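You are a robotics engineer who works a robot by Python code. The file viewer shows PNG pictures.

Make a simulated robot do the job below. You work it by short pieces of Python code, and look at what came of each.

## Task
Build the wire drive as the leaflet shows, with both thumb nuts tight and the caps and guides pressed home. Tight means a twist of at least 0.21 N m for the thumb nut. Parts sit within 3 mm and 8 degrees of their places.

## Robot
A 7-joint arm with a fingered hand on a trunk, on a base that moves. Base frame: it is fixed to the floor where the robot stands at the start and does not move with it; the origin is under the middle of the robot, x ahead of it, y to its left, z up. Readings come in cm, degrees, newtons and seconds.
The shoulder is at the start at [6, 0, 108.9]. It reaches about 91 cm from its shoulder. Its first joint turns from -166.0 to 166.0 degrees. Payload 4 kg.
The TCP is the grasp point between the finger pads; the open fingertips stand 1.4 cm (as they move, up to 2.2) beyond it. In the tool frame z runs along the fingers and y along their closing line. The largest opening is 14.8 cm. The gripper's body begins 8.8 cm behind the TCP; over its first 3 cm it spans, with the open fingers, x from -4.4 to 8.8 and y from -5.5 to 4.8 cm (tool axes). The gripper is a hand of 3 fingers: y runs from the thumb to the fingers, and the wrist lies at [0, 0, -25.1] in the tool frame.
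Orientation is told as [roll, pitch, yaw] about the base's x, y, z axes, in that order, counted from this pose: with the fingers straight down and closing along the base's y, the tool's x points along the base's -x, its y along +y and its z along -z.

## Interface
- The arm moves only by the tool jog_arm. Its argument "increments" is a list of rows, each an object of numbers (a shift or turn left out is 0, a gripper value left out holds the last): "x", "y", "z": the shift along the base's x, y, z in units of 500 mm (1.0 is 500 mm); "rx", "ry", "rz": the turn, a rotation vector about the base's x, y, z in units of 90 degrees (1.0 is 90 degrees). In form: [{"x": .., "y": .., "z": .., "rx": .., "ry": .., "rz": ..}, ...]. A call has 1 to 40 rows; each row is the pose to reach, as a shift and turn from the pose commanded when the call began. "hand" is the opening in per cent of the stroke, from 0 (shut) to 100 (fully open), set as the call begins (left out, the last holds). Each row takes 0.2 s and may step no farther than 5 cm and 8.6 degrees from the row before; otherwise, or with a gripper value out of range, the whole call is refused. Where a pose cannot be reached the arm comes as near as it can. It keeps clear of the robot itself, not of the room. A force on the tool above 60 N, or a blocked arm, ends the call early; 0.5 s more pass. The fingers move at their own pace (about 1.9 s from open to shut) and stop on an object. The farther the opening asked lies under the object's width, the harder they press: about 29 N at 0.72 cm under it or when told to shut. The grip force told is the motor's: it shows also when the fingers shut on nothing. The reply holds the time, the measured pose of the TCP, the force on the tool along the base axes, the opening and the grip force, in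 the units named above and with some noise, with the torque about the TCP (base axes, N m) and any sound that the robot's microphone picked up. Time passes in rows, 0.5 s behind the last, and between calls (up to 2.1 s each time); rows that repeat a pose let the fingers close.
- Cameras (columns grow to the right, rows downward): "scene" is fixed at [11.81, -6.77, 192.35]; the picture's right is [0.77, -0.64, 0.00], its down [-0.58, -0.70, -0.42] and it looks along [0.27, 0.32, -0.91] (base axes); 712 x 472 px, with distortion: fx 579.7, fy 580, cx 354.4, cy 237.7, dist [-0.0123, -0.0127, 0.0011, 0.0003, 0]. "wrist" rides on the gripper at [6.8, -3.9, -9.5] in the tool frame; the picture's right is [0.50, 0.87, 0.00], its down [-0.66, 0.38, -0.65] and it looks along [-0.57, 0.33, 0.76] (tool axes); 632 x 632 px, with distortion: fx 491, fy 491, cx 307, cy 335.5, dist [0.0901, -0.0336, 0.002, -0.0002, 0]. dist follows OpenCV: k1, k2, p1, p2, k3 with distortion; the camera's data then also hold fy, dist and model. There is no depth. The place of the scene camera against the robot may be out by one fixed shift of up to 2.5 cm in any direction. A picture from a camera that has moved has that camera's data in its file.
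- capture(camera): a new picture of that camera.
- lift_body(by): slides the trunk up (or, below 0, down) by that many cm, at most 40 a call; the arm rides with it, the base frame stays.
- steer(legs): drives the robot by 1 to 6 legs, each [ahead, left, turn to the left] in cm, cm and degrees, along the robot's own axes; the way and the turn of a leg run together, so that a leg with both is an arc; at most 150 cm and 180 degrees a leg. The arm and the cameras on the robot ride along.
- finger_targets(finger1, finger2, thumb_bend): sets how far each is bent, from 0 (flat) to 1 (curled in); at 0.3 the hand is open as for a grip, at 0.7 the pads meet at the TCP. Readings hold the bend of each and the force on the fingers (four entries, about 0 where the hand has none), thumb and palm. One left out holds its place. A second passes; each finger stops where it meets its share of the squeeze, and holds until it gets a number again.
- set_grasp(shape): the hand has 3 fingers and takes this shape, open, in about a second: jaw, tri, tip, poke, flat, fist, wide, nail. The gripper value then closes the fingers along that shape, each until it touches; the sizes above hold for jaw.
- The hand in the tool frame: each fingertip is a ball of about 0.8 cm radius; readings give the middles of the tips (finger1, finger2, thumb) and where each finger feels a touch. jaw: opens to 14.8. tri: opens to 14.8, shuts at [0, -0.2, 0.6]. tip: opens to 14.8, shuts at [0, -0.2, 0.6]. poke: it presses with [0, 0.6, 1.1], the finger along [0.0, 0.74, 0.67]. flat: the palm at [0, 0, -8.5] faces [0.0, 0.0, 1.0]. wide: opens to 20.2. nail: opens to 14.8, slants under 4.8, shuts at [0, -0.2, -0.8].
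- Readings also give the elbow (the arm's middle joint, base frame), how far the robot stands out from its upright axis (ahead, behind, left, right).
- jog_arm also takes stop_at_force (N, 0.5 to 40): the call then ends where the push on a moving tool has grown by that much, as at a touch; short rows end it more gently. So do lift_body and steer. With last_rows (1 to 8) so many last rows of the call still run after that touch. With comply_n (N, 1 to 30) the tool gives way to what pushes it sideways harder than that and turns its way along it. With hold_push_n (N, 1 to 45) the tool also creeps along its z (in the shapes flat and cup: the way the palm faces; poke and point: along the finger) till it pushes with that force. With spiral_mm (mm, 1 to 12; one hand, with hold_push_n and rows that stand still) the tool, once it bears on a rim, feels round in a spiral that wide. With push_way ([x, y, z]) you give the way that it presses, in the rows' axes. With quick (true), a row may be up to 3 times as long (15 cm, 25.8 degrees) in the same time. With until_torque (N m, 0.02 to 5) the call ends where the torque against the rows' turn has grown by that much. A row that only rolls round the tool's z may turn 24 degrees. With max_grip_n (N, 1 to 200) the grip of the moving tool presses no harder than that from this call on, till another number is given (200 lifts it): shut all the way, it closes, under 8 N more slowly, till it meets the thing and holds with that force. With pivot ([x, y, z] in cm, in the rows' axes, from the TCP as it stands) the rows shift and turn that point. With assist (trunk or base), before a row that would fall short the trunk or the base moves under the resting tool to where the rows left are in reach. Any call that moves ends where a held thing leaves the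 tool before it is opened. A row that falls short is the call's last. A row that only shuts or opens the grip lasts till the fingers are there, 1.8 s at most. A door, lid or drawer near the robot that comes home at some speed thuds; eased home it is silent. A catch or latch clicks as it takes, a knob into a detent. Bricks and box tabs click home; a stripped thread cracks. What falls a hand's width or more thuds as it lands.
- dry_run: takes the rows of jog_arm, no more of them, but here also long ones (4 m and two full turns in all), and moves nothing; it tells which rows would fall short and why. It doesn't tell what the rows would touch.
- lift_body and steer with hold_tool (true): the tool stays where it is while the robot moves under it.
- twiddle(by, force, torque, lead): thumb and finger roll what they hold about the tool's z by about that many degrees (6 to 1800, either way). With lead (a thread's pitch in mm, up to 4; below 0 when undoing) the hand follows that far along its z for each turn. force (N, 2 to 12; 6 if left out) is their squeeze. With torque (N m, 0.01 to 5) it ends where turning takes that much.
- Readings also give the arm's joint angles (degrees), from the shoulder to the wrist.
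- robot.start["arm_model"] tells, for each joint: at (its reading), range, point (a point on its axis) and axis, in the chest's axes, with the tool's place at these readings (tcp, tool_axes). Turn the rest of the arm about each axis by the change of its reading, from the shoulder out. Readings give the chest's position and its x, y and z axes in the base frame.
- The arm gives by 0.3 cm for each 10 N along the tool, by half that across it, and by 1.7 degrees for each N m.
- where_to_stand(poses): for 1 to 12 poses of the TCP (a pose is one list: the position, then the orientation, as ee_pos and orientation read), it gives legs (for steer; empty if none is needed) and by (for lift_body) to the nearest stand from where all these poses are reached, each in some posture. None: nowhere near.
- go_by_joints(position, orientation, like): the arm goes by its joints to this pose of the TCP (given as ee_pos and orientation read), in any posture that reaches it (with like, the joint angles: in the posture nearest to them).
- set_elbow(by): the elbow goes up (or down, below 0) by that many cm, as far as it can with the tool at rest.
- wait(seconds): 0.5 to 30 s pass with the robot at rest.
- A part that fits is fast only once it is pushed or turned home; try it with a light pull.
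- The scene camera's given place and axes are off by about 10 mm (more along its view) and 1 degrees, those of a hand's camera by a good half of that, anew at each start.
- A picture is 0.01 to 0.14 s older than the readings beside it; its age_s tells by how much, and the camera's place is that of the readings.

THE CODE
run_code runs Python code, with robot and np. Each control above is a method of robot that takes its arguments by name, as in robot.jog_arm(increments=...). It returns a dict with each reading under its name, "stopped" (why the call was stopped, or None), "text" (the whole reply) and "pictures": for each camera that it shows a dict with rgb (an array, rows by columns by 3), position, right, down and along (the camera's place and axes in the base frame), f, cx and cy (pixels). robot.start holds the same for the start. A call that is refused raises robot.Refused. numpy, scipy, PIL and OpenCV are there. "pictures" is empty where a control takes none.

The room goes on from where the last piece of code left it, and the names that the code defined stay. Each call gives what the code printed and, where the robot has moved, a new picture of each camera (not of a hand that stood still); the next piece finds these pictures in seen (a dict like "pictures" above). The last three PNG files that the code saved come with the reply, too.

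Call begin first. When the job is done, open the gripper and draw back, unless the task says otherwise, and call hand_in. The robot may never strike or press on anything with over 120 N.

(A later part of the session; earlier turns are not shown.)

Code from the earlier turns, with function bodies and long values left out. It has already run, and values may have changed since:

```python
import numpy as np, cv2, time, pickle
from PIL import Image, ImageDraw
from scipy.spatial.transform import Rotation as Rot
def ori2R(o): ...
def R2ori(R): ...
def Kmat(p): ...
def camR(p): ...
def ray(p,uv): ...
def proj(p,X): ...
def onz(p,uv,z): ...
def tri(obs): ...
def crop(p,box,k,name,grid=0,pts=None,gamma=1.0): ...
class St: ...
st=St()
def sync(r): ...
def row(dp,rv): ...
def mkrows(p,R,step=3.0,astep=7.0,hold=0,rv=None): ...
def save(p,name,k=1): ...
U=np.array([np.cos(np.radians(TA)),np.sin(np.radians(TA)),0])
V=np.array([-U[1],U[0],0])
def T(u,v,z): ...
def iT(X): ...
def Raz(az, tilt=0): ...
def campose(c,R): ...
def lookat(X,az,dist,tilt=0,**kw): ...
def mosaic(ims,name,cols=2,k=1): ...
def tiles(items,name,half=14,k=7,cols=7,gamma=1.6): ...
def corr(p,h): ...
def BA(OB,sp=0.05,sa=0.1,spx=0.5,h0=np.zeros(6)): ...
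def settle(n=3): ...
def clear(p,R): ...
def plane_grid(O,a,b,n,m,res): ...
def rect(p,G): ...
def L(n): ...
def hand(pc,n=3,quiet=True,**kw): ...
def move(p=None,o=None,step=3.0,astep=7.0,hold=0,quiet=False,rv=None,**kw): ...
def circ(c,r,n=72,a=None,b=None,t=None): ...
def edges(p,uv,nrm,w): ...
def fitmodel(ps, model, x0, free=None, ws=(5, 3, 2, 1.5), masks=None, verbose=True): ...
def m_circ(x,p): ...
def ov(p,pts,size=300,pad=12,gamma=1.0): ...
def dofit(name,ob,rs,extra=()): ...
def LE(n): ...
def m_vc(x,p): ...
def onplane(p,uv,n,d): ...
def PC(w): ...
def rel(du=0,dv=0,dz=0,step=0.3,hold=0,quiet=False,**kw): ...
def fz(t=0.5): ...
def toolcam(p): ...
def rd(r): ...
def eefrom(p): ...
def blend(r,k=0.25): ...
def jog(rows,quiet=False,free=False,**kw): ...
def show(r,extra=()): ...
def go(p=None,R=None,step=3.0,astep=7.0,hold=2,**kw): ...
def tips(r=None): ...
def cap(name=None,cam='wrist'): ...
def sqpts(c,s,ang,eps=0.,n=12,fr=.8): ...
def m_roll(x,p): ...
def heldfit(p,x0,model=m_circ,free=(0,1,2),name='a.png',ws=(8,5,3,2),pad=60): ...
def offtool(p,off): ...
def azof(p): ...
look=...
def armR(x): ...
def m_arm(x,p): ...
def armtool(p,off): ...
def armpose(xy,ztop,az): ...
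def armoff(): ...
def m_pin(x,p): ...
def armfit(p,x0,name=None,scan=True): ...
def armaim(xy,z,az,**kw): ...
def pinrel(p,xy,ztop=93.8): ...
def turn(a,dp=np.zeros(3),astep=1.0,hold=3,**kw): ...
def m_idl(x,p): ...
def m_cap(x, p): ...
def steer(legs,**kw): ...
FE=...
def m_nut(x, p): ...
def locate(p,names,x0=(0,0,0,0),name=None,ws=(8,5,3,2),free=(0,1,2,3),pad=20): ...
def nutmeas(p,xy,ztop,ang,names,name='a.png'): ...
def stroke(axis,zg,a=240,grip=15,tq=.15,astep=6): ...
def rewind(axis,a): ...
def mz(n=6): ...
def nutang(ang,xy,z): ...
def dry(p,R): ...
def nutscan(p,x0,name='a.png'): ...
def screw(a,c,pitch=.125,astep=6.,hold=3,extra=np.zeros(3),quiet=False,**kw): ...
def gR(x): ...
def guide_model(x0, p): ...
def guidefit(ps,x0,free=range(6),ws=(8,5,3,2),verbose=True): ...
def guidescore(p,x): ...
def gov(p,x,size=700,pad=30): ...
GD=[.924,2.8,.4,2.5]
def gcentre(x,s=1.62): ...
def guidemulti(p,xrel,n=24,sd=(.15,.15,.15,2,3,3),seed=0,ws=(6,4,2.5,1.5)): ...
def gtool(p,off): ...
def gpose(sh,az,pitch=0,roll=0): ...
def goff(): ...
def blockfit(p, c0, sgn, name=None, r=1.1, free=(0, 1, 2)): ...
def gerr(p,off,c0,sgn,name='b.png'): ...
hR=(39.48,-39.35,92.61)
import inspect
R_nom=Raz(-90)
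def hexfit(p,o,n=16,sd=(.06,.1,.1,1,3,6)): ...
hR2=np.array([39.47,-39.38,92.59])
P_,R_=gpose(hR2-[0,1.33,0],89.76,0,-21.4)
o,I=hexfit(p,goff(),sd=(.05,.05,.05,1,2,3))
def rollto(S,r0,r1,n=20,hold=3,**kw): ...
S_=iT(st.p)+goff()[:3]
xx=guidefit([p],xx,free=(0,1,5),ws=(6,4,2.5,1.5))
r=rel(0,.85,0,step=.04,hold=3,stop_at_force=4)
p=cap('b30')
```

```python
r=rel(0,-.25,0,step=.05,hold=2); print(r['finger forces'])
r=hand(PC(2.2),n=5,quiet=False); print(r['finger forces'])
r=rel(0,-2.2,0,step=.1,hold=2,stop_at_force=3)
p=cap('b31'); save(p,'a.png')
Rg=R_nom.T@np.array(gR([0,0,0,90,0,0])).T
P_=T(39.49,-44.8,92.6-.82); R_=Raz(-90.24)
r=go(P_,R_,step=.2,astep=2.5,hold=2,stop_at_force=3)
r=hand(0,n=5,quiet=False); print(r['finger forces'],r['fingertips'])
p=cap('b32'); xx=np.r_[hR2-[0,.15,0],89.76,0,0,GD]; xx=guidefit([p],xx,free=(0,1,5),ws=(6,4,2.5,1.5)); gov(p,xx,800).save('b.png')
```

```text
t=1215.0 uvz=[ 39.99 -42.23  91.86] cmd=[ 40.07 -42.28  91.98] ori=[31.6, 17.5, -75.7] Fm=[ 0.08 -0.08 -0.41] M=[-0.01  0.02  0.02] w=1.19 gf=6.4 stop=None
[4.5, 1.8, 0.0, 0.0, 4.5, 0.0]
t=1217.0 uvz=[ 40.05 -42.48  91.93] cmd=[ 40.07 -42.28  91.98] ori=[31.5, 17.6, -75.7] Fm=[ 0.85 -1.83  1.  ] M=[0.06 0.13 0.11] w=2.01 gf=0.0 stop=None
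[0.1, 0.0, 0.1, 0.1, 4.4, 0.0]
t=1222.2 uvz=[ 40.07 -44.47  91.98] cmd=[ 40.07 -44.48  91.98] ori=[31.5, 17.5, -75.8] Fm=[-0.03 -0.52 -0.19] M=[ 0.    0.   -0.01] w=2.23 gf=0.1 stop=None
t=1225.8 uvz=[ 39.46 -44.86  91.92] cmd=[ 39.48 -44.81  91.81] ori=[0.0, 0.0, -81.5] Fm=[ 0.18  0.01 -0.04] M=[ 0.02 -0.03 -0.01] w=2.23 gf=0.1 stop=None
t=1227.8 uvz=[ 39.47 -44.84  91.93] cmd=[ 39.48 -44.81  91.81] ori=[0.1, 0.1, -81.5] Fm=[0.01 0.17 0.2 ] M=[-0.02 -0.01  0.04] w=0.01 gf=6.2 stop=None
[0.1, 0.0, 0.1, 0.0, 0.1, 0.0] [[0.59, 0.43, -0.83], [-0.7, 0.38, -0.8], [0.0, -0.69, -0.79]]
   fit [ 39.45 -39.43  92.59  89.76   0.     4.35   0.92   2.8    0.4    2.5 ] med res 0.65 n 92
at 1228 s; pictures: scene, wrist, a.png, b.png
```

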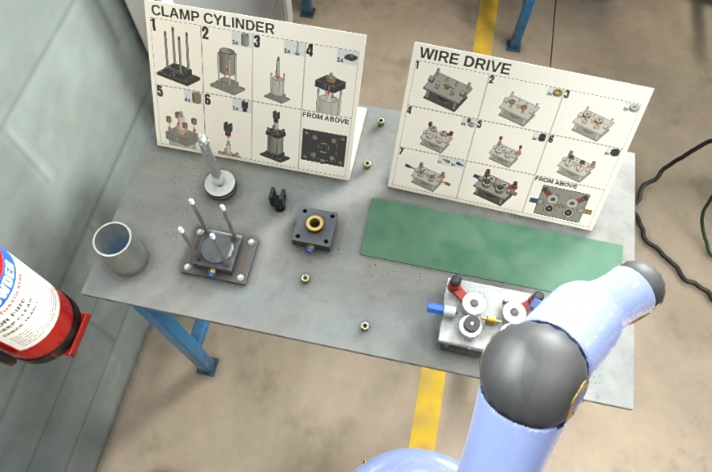

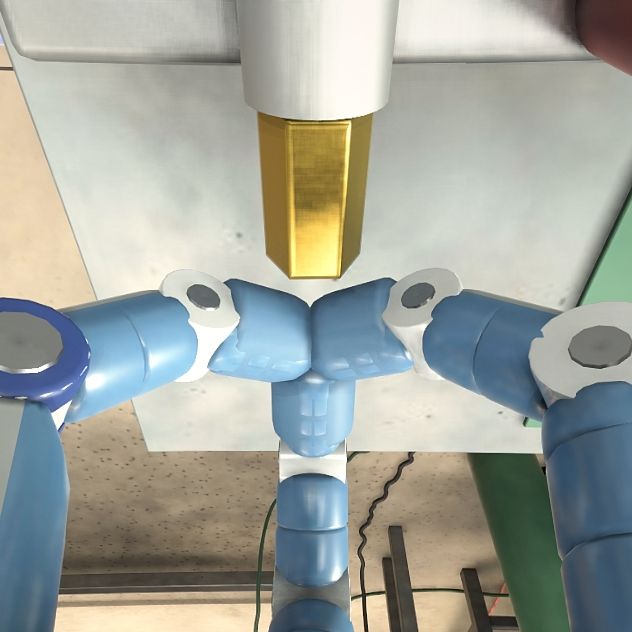

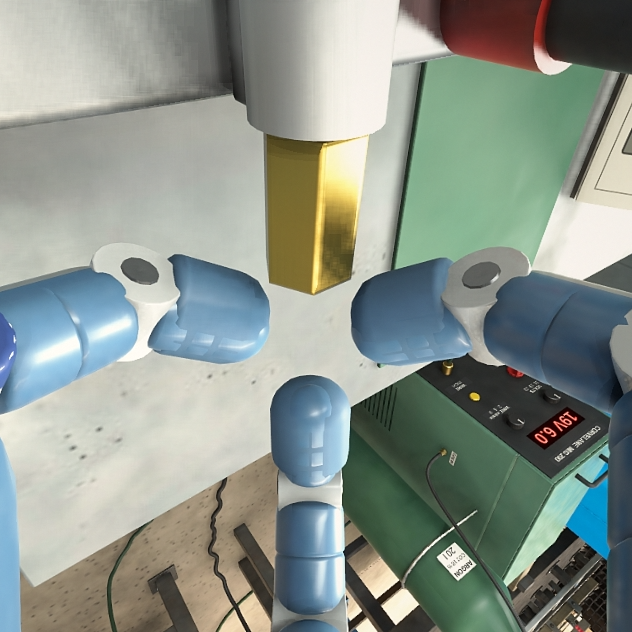

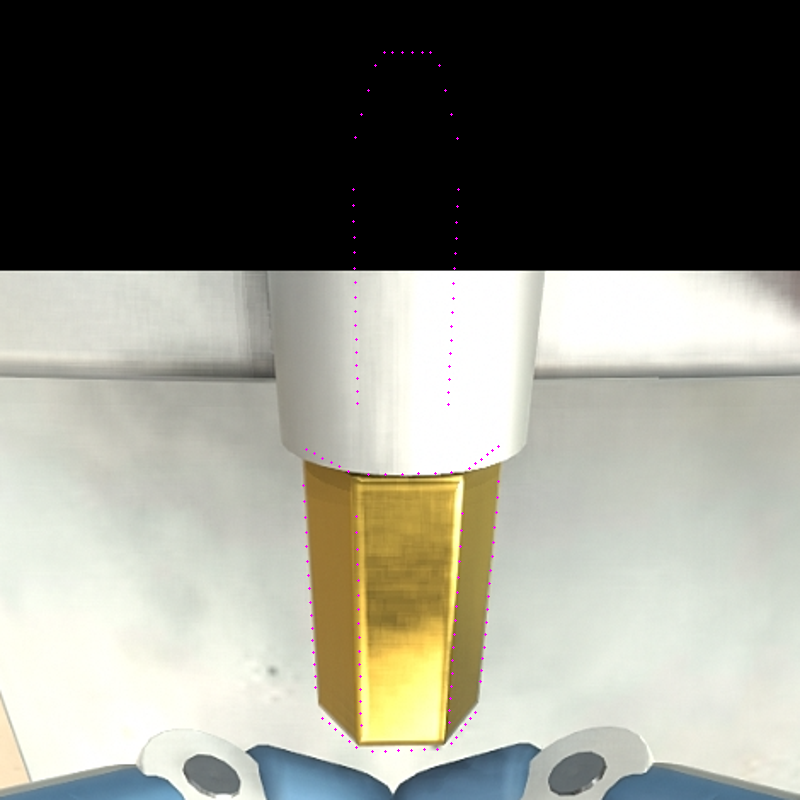

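```python
r=rel(0,1.0,-.03,step=.1,hold=1,stop_at_force=3)
r=rel(0,1.0,0,step=.04,hold=3,stop_at_force=6); print(r['finger forces'],r.get('touch'),r.get('heard'))
p=cap('b33'); crop(p,(110,0,510,440),2.4,'a.png')
```

```text
t=1230.4 uvz=[ 39.41 -43.9   91.88] cmd=[ 39.48 -43.81  91.78] ori=[0.1, 0.1, -81.5] F=[-0.02  0.14  0.1 ] M=[-0.03 -0.03 -0.02] w=0.01 gf=6.0 stop=None
t=1234.9 uvz=[ 39.5  -43.48  91.95] cmd=[ 39.48 -43.48  91.78] ori=[0.0, 0.1, -81.5] F=[-0.23 -2.37  1.4 ] M=[0.02 0.05 0.  ] w=0.01 gf=5.9 stop=stopped in row 20: the force on the tool changed by as much as was asked
   more: {'heard': 'snap'}
[0.0, 0.0, 0.0, 0.1, 0.0, 0.0] None snap
at 1235 s; pictures: scene, wrist, a.png
```

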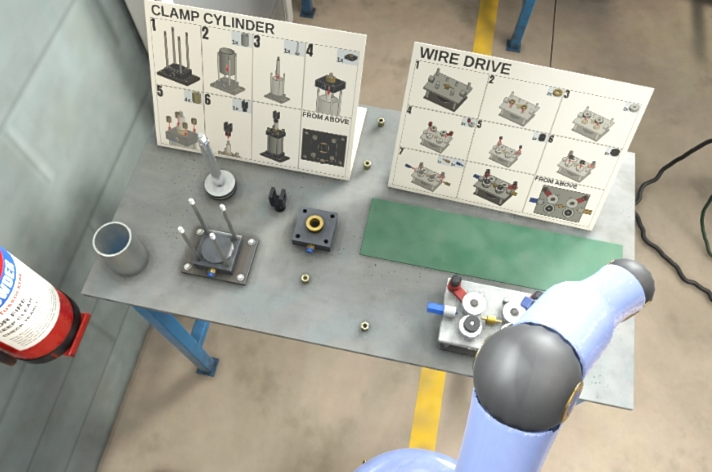

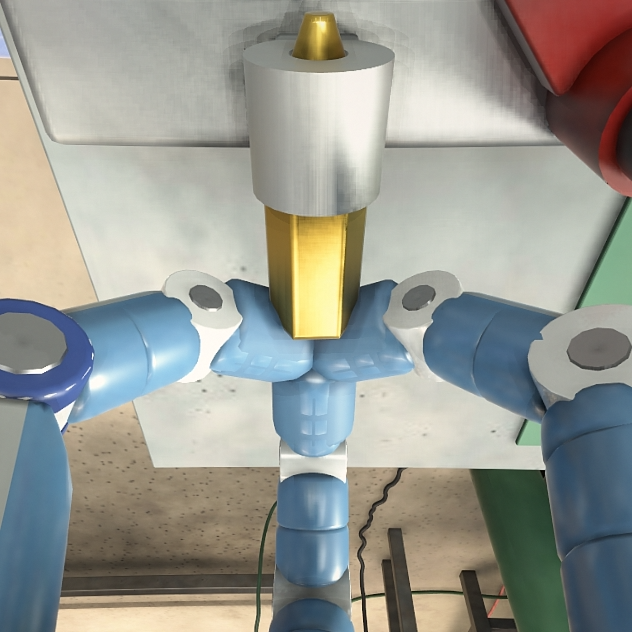

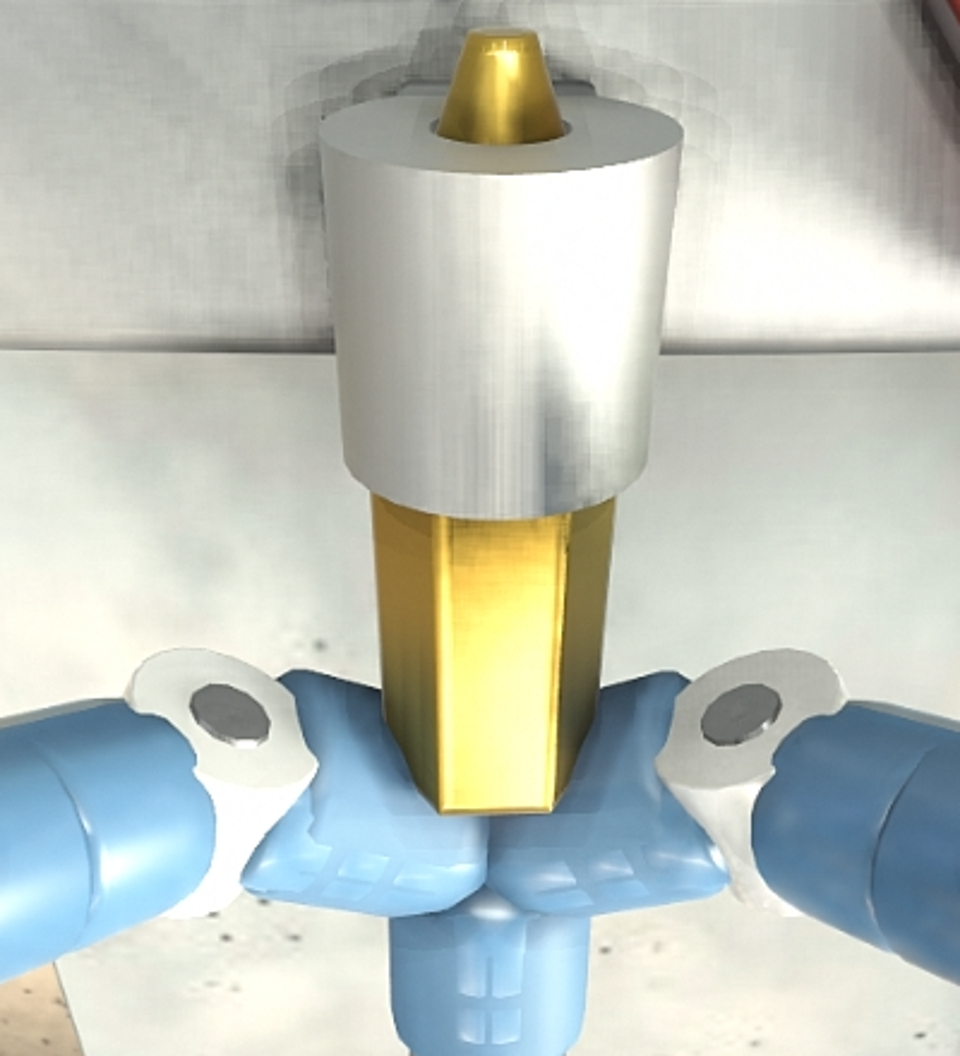

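```python
r=rel(0,-.5,0,step=.1,hold=1)
r=hand(PC(2.4),n=5,quiet=False)
r=rel(0,-42.68-iT(st.p)[1],0,step=.08,hold=2,stop_at_force=2.5); print(r['finger forces'])
r=hand(0,n=7,max_grip_n=6,quiet=False); print(r['finger forces'],r.get('touch'))
pa=cap('b34')
r=rel(0,-.3,0,step=.03,hold=4,stop_at_force=3); print(r['finger forces'])
pb=cap('b35')
A=crop(pa,(200,20,430,440),2.5,None);B=crop(pb,(200,20,430,440),2.5,None)
I=Image.new('RGB',(A.width*2,A.height));I.paste(A,(0,0));I.paste(B,(A.width,0));I.save('a.png')
```

```text
t=1236.6 uvz=[ 39.39 -43.79  91.78] cmd=[ 39.48 -43.98  91.78] ori=[0.1, 0.1, -81.5] F=[-0.08  0.06  1.1 ] M=[-0.01 -0.02  0.04] w=0.01 gf=5.8 stop=None
t=1238.4 uvz=[ 39.38 -43.78  91.78] cmd=[ 39.48 -43.98  91.78] ori=[0.1, 0.1, -81.5] Fm=[ 0.1  -0.12  0.05] M=[-0.02  0.02  0.  ] w=2.33 gf=0.0 stop=None
t=1242.4 uvz=[ 39.48 -42.5   91.61] cmd=[ 39.48 -42.68  91.78] ori=[0.1, 0.1, -81.5] Fm=[ 0.47 -0.66 -0.6 ] M=[ 0.04  0.02 -0.02] w=2.43 gf=0.0 stop=None
[0.9, 0.1, 0.0, 0.0, 0.1, 0.0]
t=1244.5 uvz=[ 39.55 -42.43  91.66] cmd=[ 39.48 -42.68  91.78] ori=[0.1, 0.0, -81.5] Fm=[0.15 0.14 0.02] M=[-0.05  0.02  0.01] w=1.32 gf=4.5 stop=None
[2.9, 0.6, 0.0, 0.1, 2.9, 0.0] [[1.17, 0.36, -1.02], [0.25, -0.13, -0.94], [0.31, -1.21, -1.06]]
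t=1247.0 uvz=[ 39.52 -42.58  91.69] cmd=[ 39.48 -42.58  91.78] ori=[0.1, 0.0, -81.5] F=[0.5  1.91 0.1 ] M=[-0.04  0.    0.01] w=1.12 gf=6.2 stop=stopped in row 10: the force on the tool changed by as much as was asked
[4.3, 1.1, 0.0, 0.1, 4.2, 0.0]
at 1247 s; pictures: scene, wrist, a.png
```

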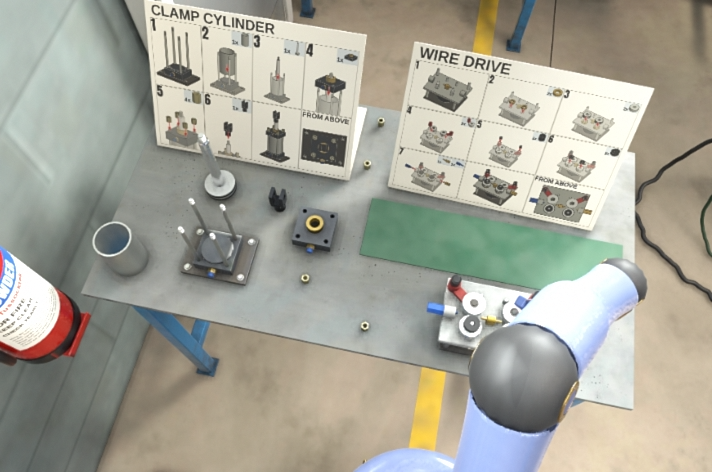

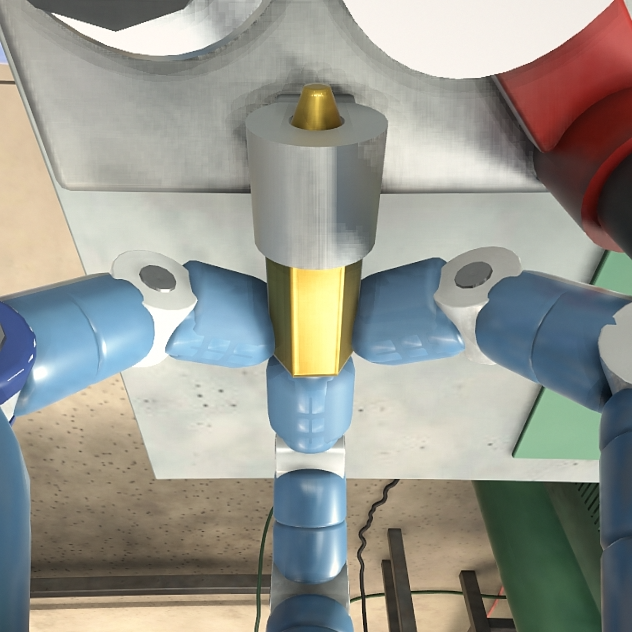

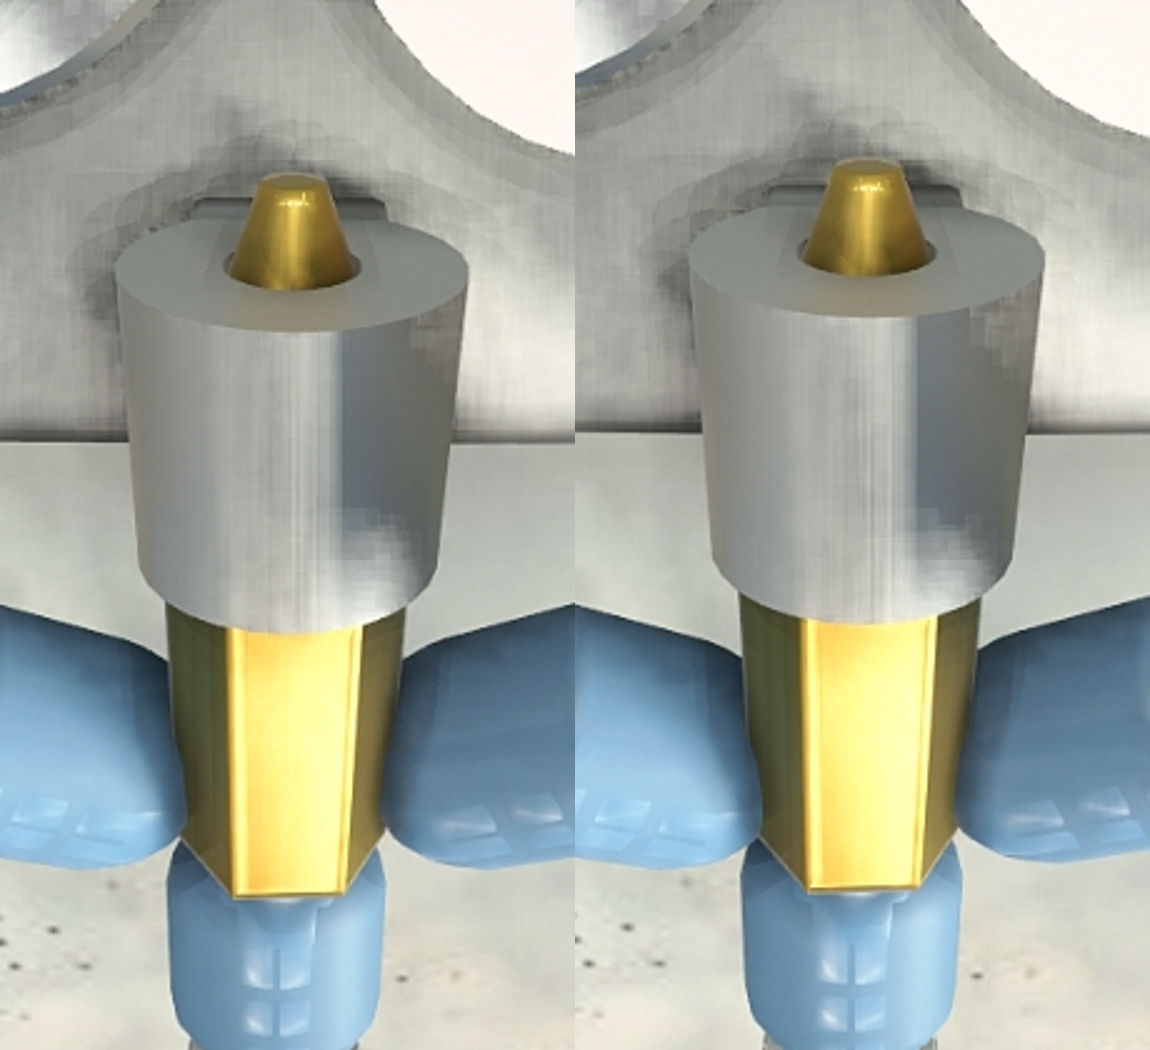

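```python
r=hand(PC(2.4),n=5,quiet=False)
r=rel(0,-3,0,step=.2,hold=1,stop_at_force=4)
r=go(T(39.5,-46,104),st.R,step=1.5,hold=1)
r=hand(100,n=6)
Cc=T(40.5,-31,92.5)
pT=look(Cc,-90,24,tilt=-0,name='f1'); save(pT,'a.png',1.5)
pU=look(Cc,0,24,tilt=0,name='f2'); save(pU,'b.png',1.5)
show(st.r)
```

```text
t=1248.9 uvz=[ 39.49 -42.47  91.79] cmd=[ 39.48 -42.58  91.78] ori=[0.1, 0.1, -81.5] Fm=[ 0.26 -0.13 -0.16] M=[ 0.02 -0.02  0.01] w=2.49 gf=0.1 stop=None
t=1252.3 uvz=[ 39.54 -45.64  91.83] cmd=[ 39.48 -45.58  91.78] ori=[0.0, 0.1, -81.5] F=[ 0.13 -0.48 -0.6 ] M=[ 0.02 -0.03  0.02] w=2.41 gf=0.1 stop=None
t=1254.5 uvz=[ 39.42 -45.98 103.96] cmd=[ 39.48 -45.99 103.99] ori=[0.1, 0.1, -81.5] F=[-0.3   0.75  0.4 ] M=[-0.02  0.    0.01] w=2.41 gf=0.1 stop=None
t=1263.6 uvz=[ 32.6  -30.97 101.22] cmd=[ 32.64 -31.   101.18] ori=[0.0, 0.0, 8.4] Fm=[ 0.03 -0.12 -0.05] M=[-0.01 -0.   -0.03] w=14.68 gf=0.0 stop=None
at 1264 s; pictures: scene, wrist, a.png, b.png
```

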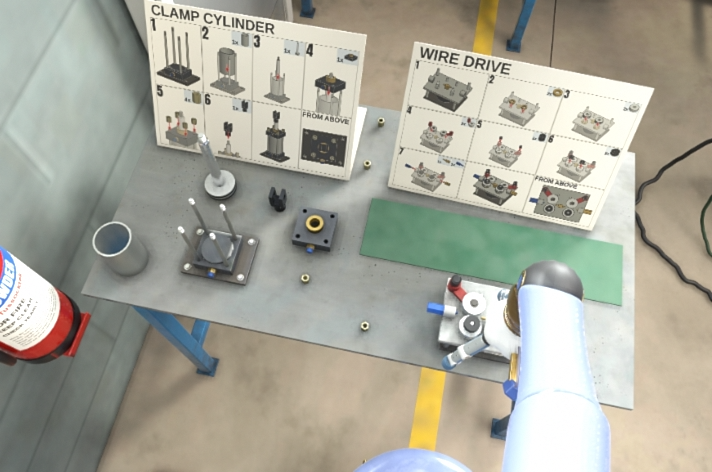

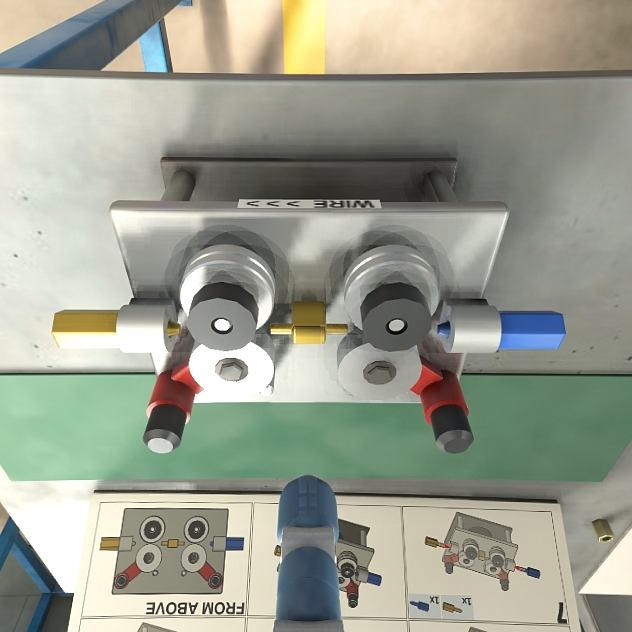

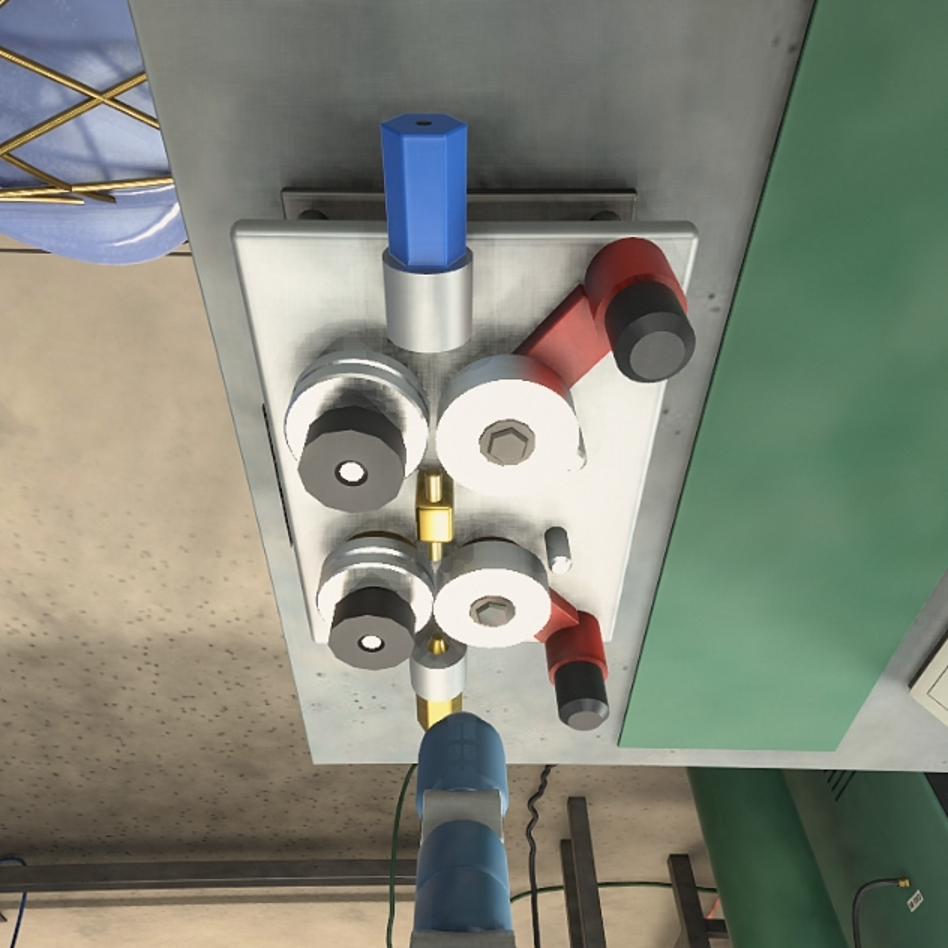

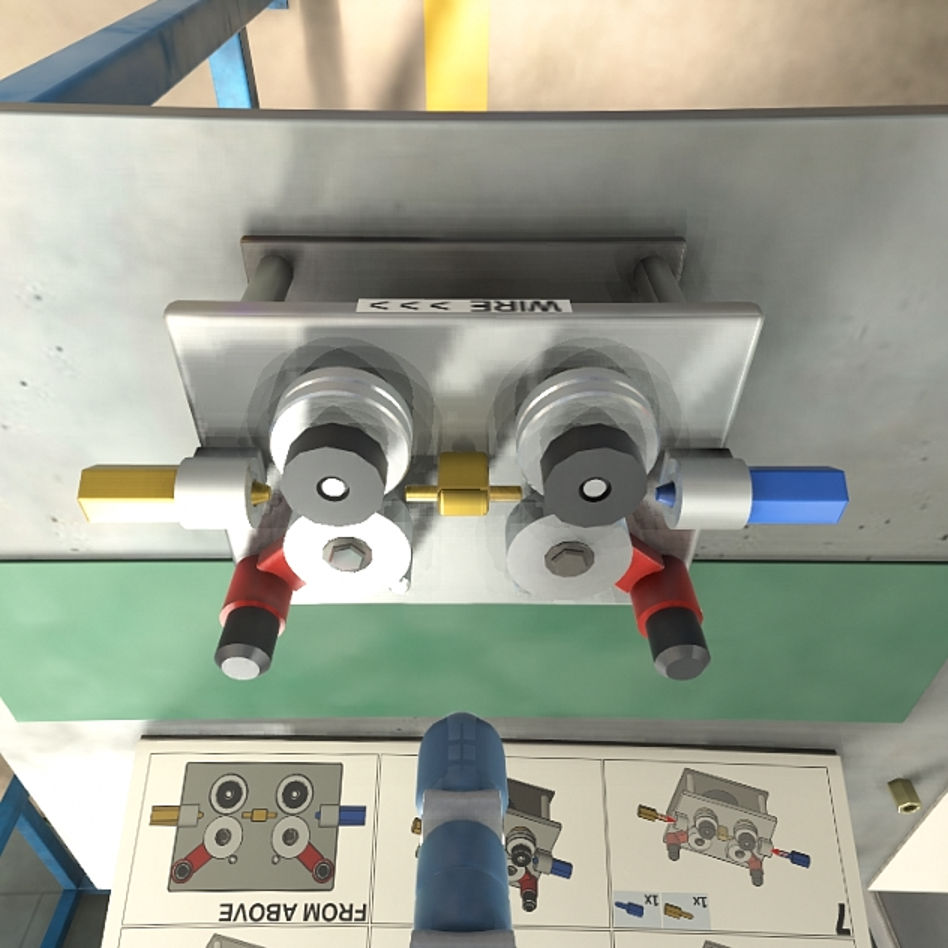

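```python
print(FE.keys() if isinstance(FE,dict) else FE)
pV=look(T(40.5,-31,93),0,22,tilt=-30,name='f3')
im=Image.fromarray(pV['rgb']).rotate(180).resize((1100,1100),Image.BICUBIC); im.save('a.png')
for nm_,c0 in (('L',[41.7,-27.54]),('R',[41.45,-34.55])):
    pass
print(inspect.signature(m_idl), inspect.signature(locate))
for k_,v_ in FE.items(): print(k_,v_)
show(st.r)
```

```text
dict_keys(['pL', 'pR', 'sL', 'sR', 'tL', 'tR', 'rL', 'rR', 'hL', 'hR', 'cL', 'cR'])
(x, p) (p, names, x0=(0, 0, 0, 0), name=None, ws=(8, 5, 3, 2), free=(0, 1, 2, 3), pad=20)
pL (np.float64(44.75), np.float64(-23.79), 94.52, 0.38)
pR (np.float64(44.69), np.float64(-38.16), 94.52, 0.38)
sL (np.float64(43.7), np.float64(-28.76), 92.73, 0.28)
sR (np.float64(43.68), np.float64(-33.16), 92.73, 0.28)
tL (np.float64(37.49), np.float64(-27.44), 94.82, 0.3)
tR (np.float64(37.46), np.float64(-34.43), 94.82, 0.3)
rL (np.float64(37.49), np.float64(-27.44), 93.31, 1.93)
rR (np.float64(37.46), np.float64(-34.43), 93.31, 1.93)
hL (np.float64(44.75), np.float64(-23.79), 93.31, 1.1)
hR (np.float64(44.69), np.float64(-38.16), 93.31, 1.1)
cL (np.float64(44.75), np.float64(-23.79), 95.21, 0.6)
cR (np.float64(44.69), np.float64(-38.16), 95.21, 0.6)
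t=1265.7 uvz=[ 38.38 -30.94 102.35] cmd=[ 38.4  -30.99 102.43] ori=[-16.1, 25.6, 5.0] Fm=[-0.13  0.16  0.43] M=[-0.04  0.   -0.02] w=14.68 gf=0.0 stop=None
at 1266 s; pictures: scene, wrist, a.png
```

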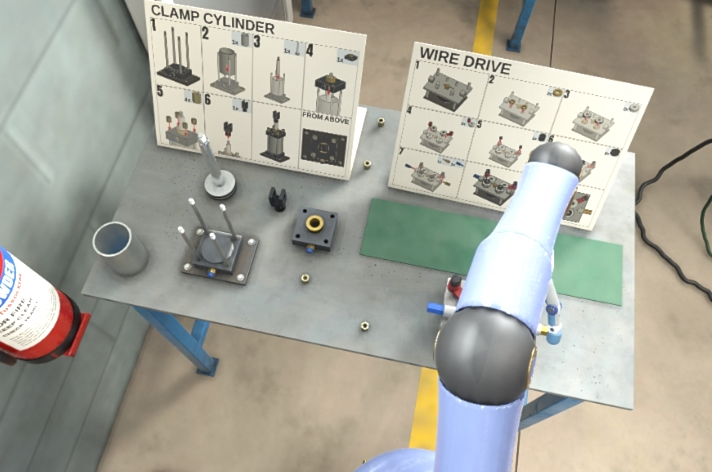

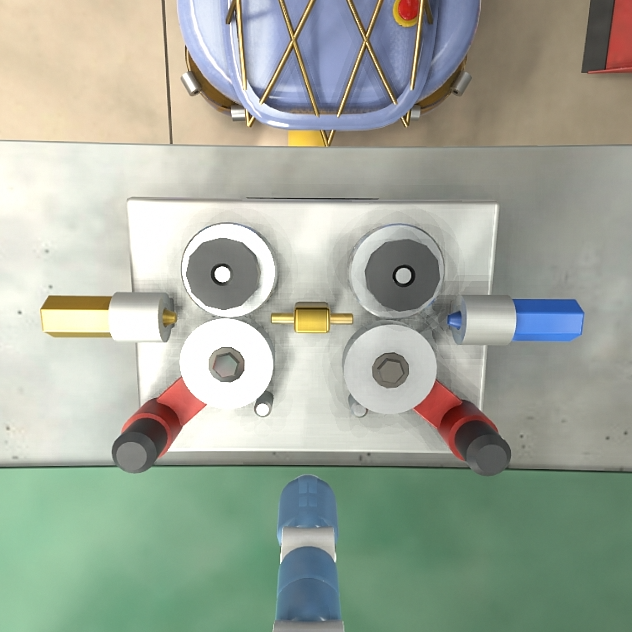

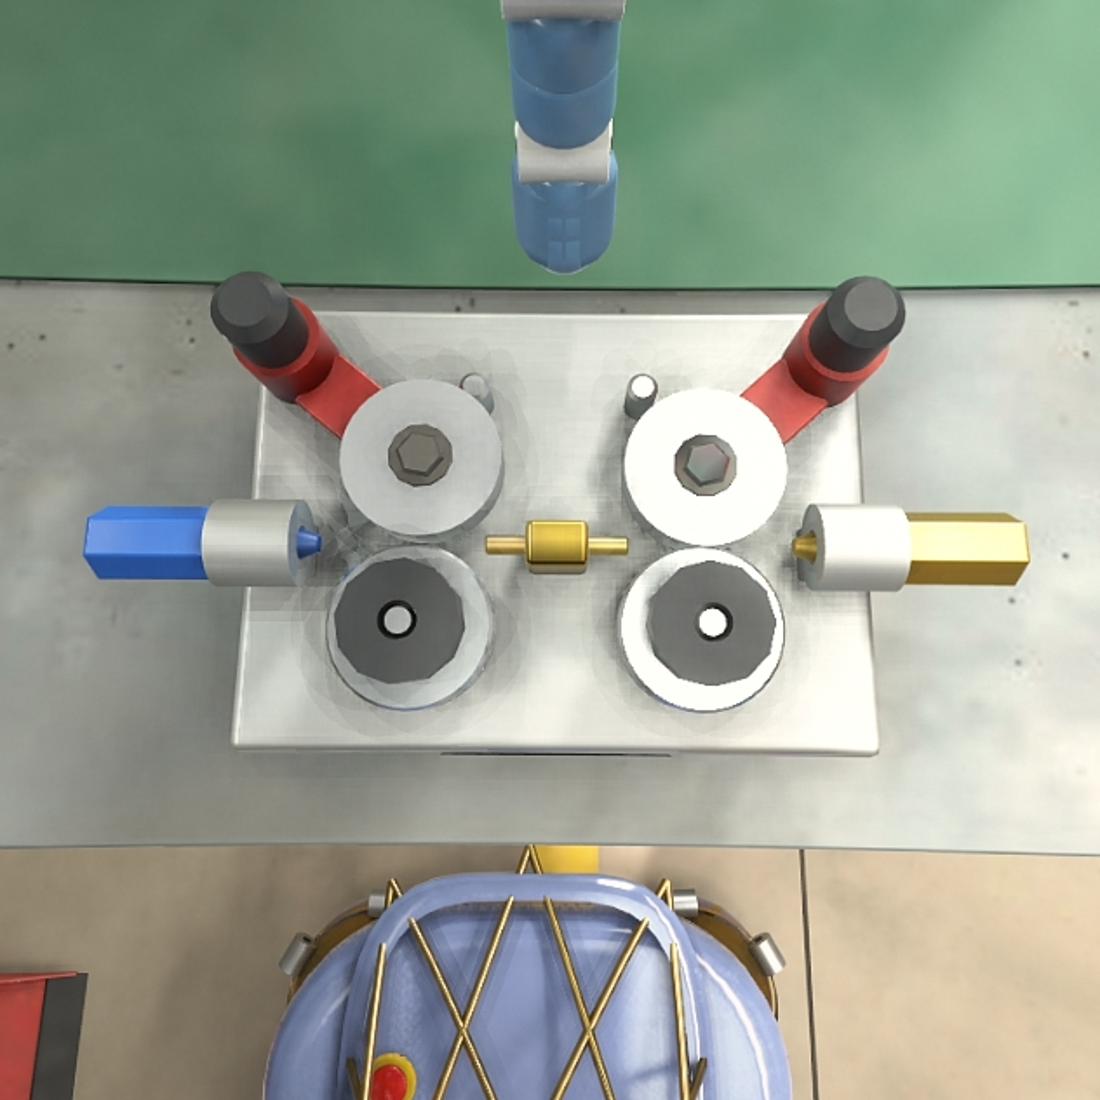

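```python
def cf(p,c,r):
    m=lambda x,p_:(circ(T(x[0],x[1],c[2]),x[2],a=U,b=V,t=np.linspace(0,2*np.pi,60,endpoint=False)),circ(T(x[0],x[1],c[2]),x[2],a=U,b=V,t=np.linspace(0,2*np.pi,60,endpoint=False)+.01))
    return fitmodel([p],m,np.array([c[0],c[1],r]),free=(0,1,2),ws=(5,3,2))
q={k:cf(pV,c,r) for k,(c,r) in dict(iL=((41.7,-27.54,93.3),2.0),iR=((41.45,-34.55,93.3),2.0),cL=((44.75,-23.79,95.21),.6),cR=((44.69,-38.16,95.21),.6),tL=((37.49,-27.44,94.82),.3),tR=((37.46,-34.43,94.82),.3)).items()}
print('iL-tL',q['iL'][:2]-q['tL'][:2],'iR-tR',q['iR'][:2]-q['tR'][:2])
r=go(T(30,-31,116),Raz(0),hold=2)
r=go(T(24,-40,118),Raz(0),hold=3)
ps=cap('end',cam='scene')
A=Image.fromarray(robot.start['pictures']['scene']['rgb']);B=Image.fromarray(ps['rgb'])
I=Image.new('RGB',(712,944));I.paste(A,(0,0));I.paste(B,(0,472));I.resize((1068,1416),Image.BICUBIC).save('a.png')
print(r['grip_width'])
```

```text
fit [ 41.71 -27.5    2.  ] med res 0.07 n 60
   fit [ 41.47 -34.57   2.  ] med res 0.04 n 60
   fit [ 44.92 -23.7    0.66] med res 0.36 n 52
   fit [ 44.8  -38.18   0.65] med res 0.51 n 60
   fit [ 37.55 -27.38   0.3 ] med res 0.01 n 60
   fit [ 37.51 -34.37   0.3 ] med res 0.03 n 60
iL-tL [ 4.16 -0.12] iR-tR [ 3.97 -0.2 ]
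t=1267.7 uvz=[ 29.97 -31.03 116.01] cmd=[ 29.99 -31.01 116.  ] ori=[-0.3, -0.2, 8.6] Fm=[-0.51 -0.11  0.31] M=[-0.01 -0.01  0.01] w=14.68 gf=0.0 stop=None
t=1269.1 uvz=[ 24.02 -40.15 118.1 ] cmd=[ 24.01 -40.04 118.03] ori=[0.2, 0.2, 8.6] Fm=[-0.18 -0.52  0.13] M=[0.02 0.01 0.02] w=14.68 gf=0.0 stop=None
14.68
at 1269 s; pictures: scene, wrist, a.png
```

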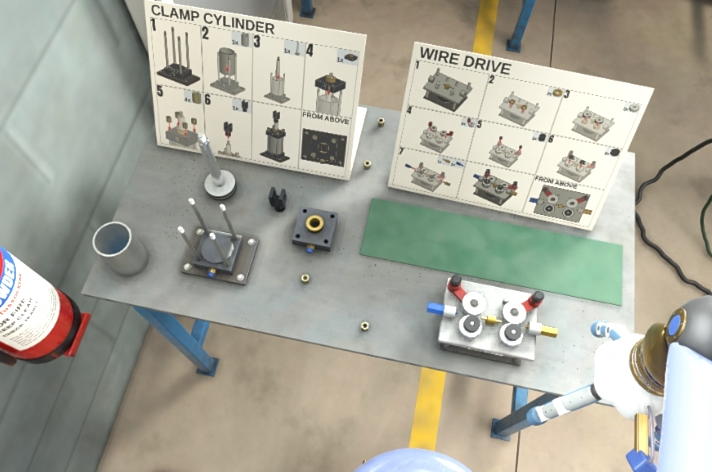

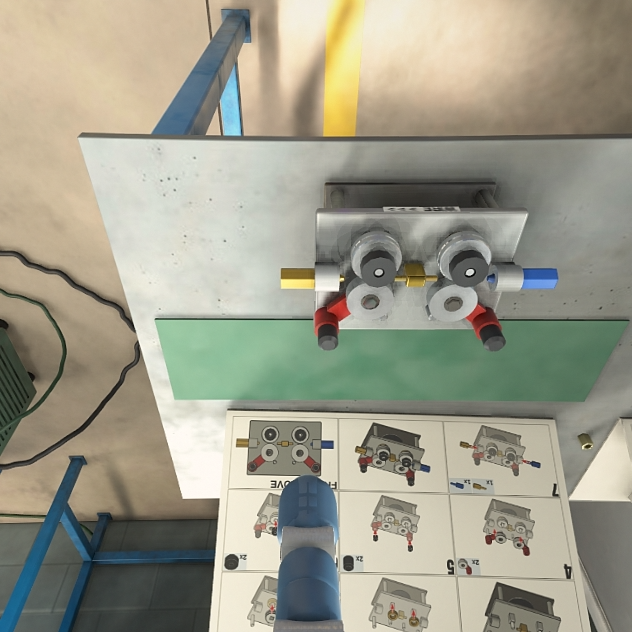

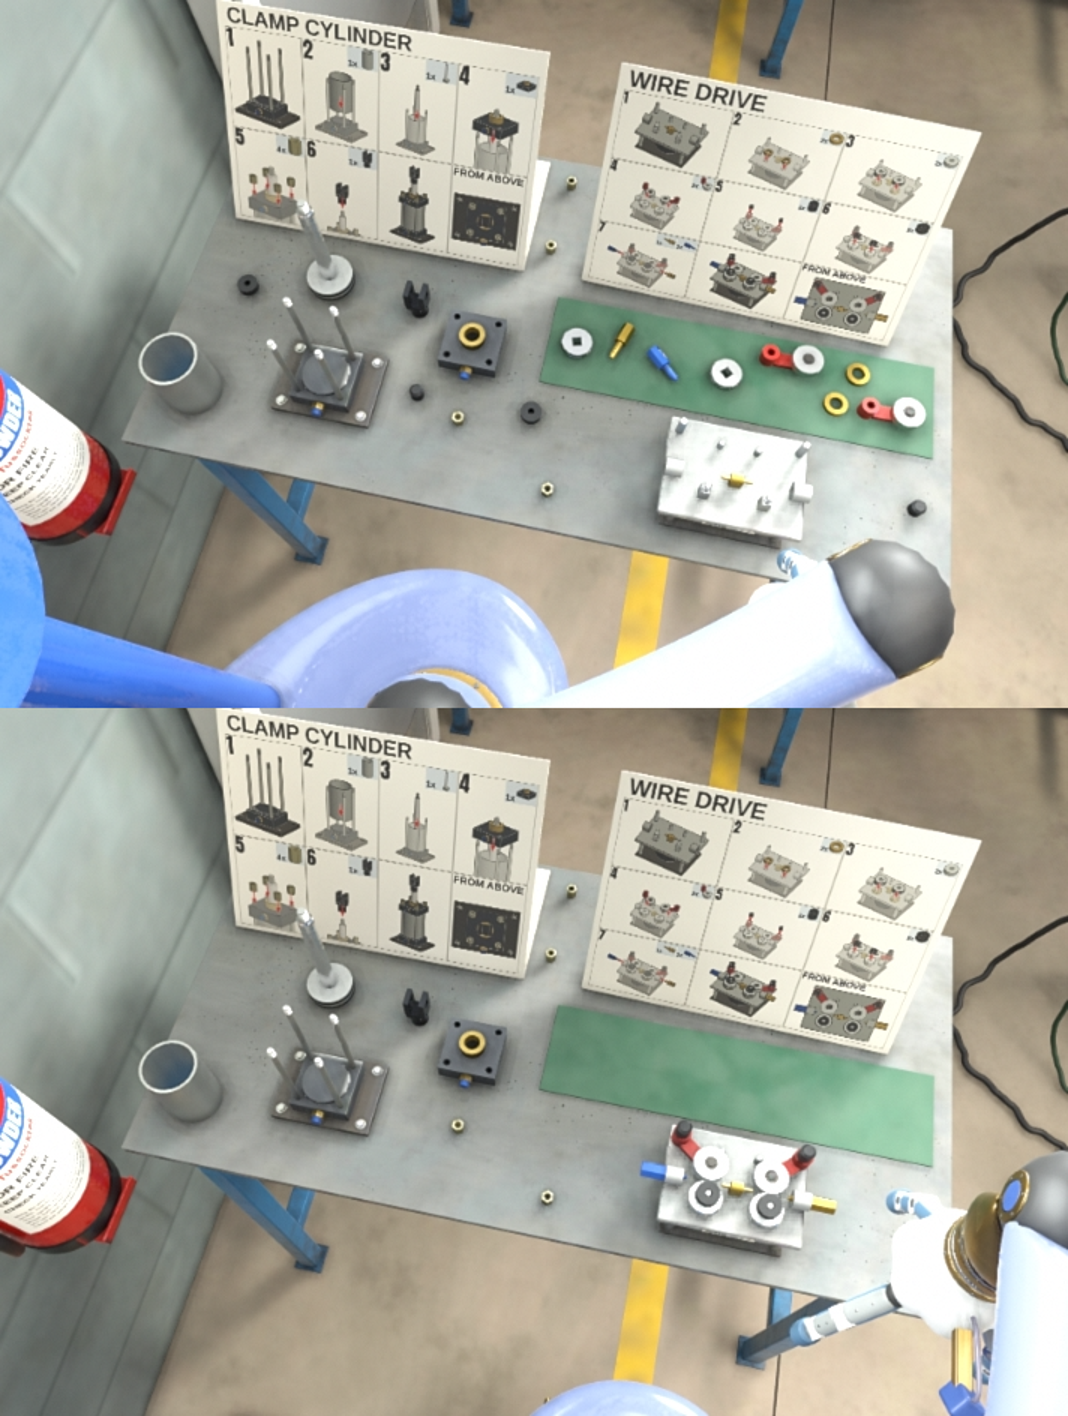

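Request:
hand_in()

```text
Handed in.
```

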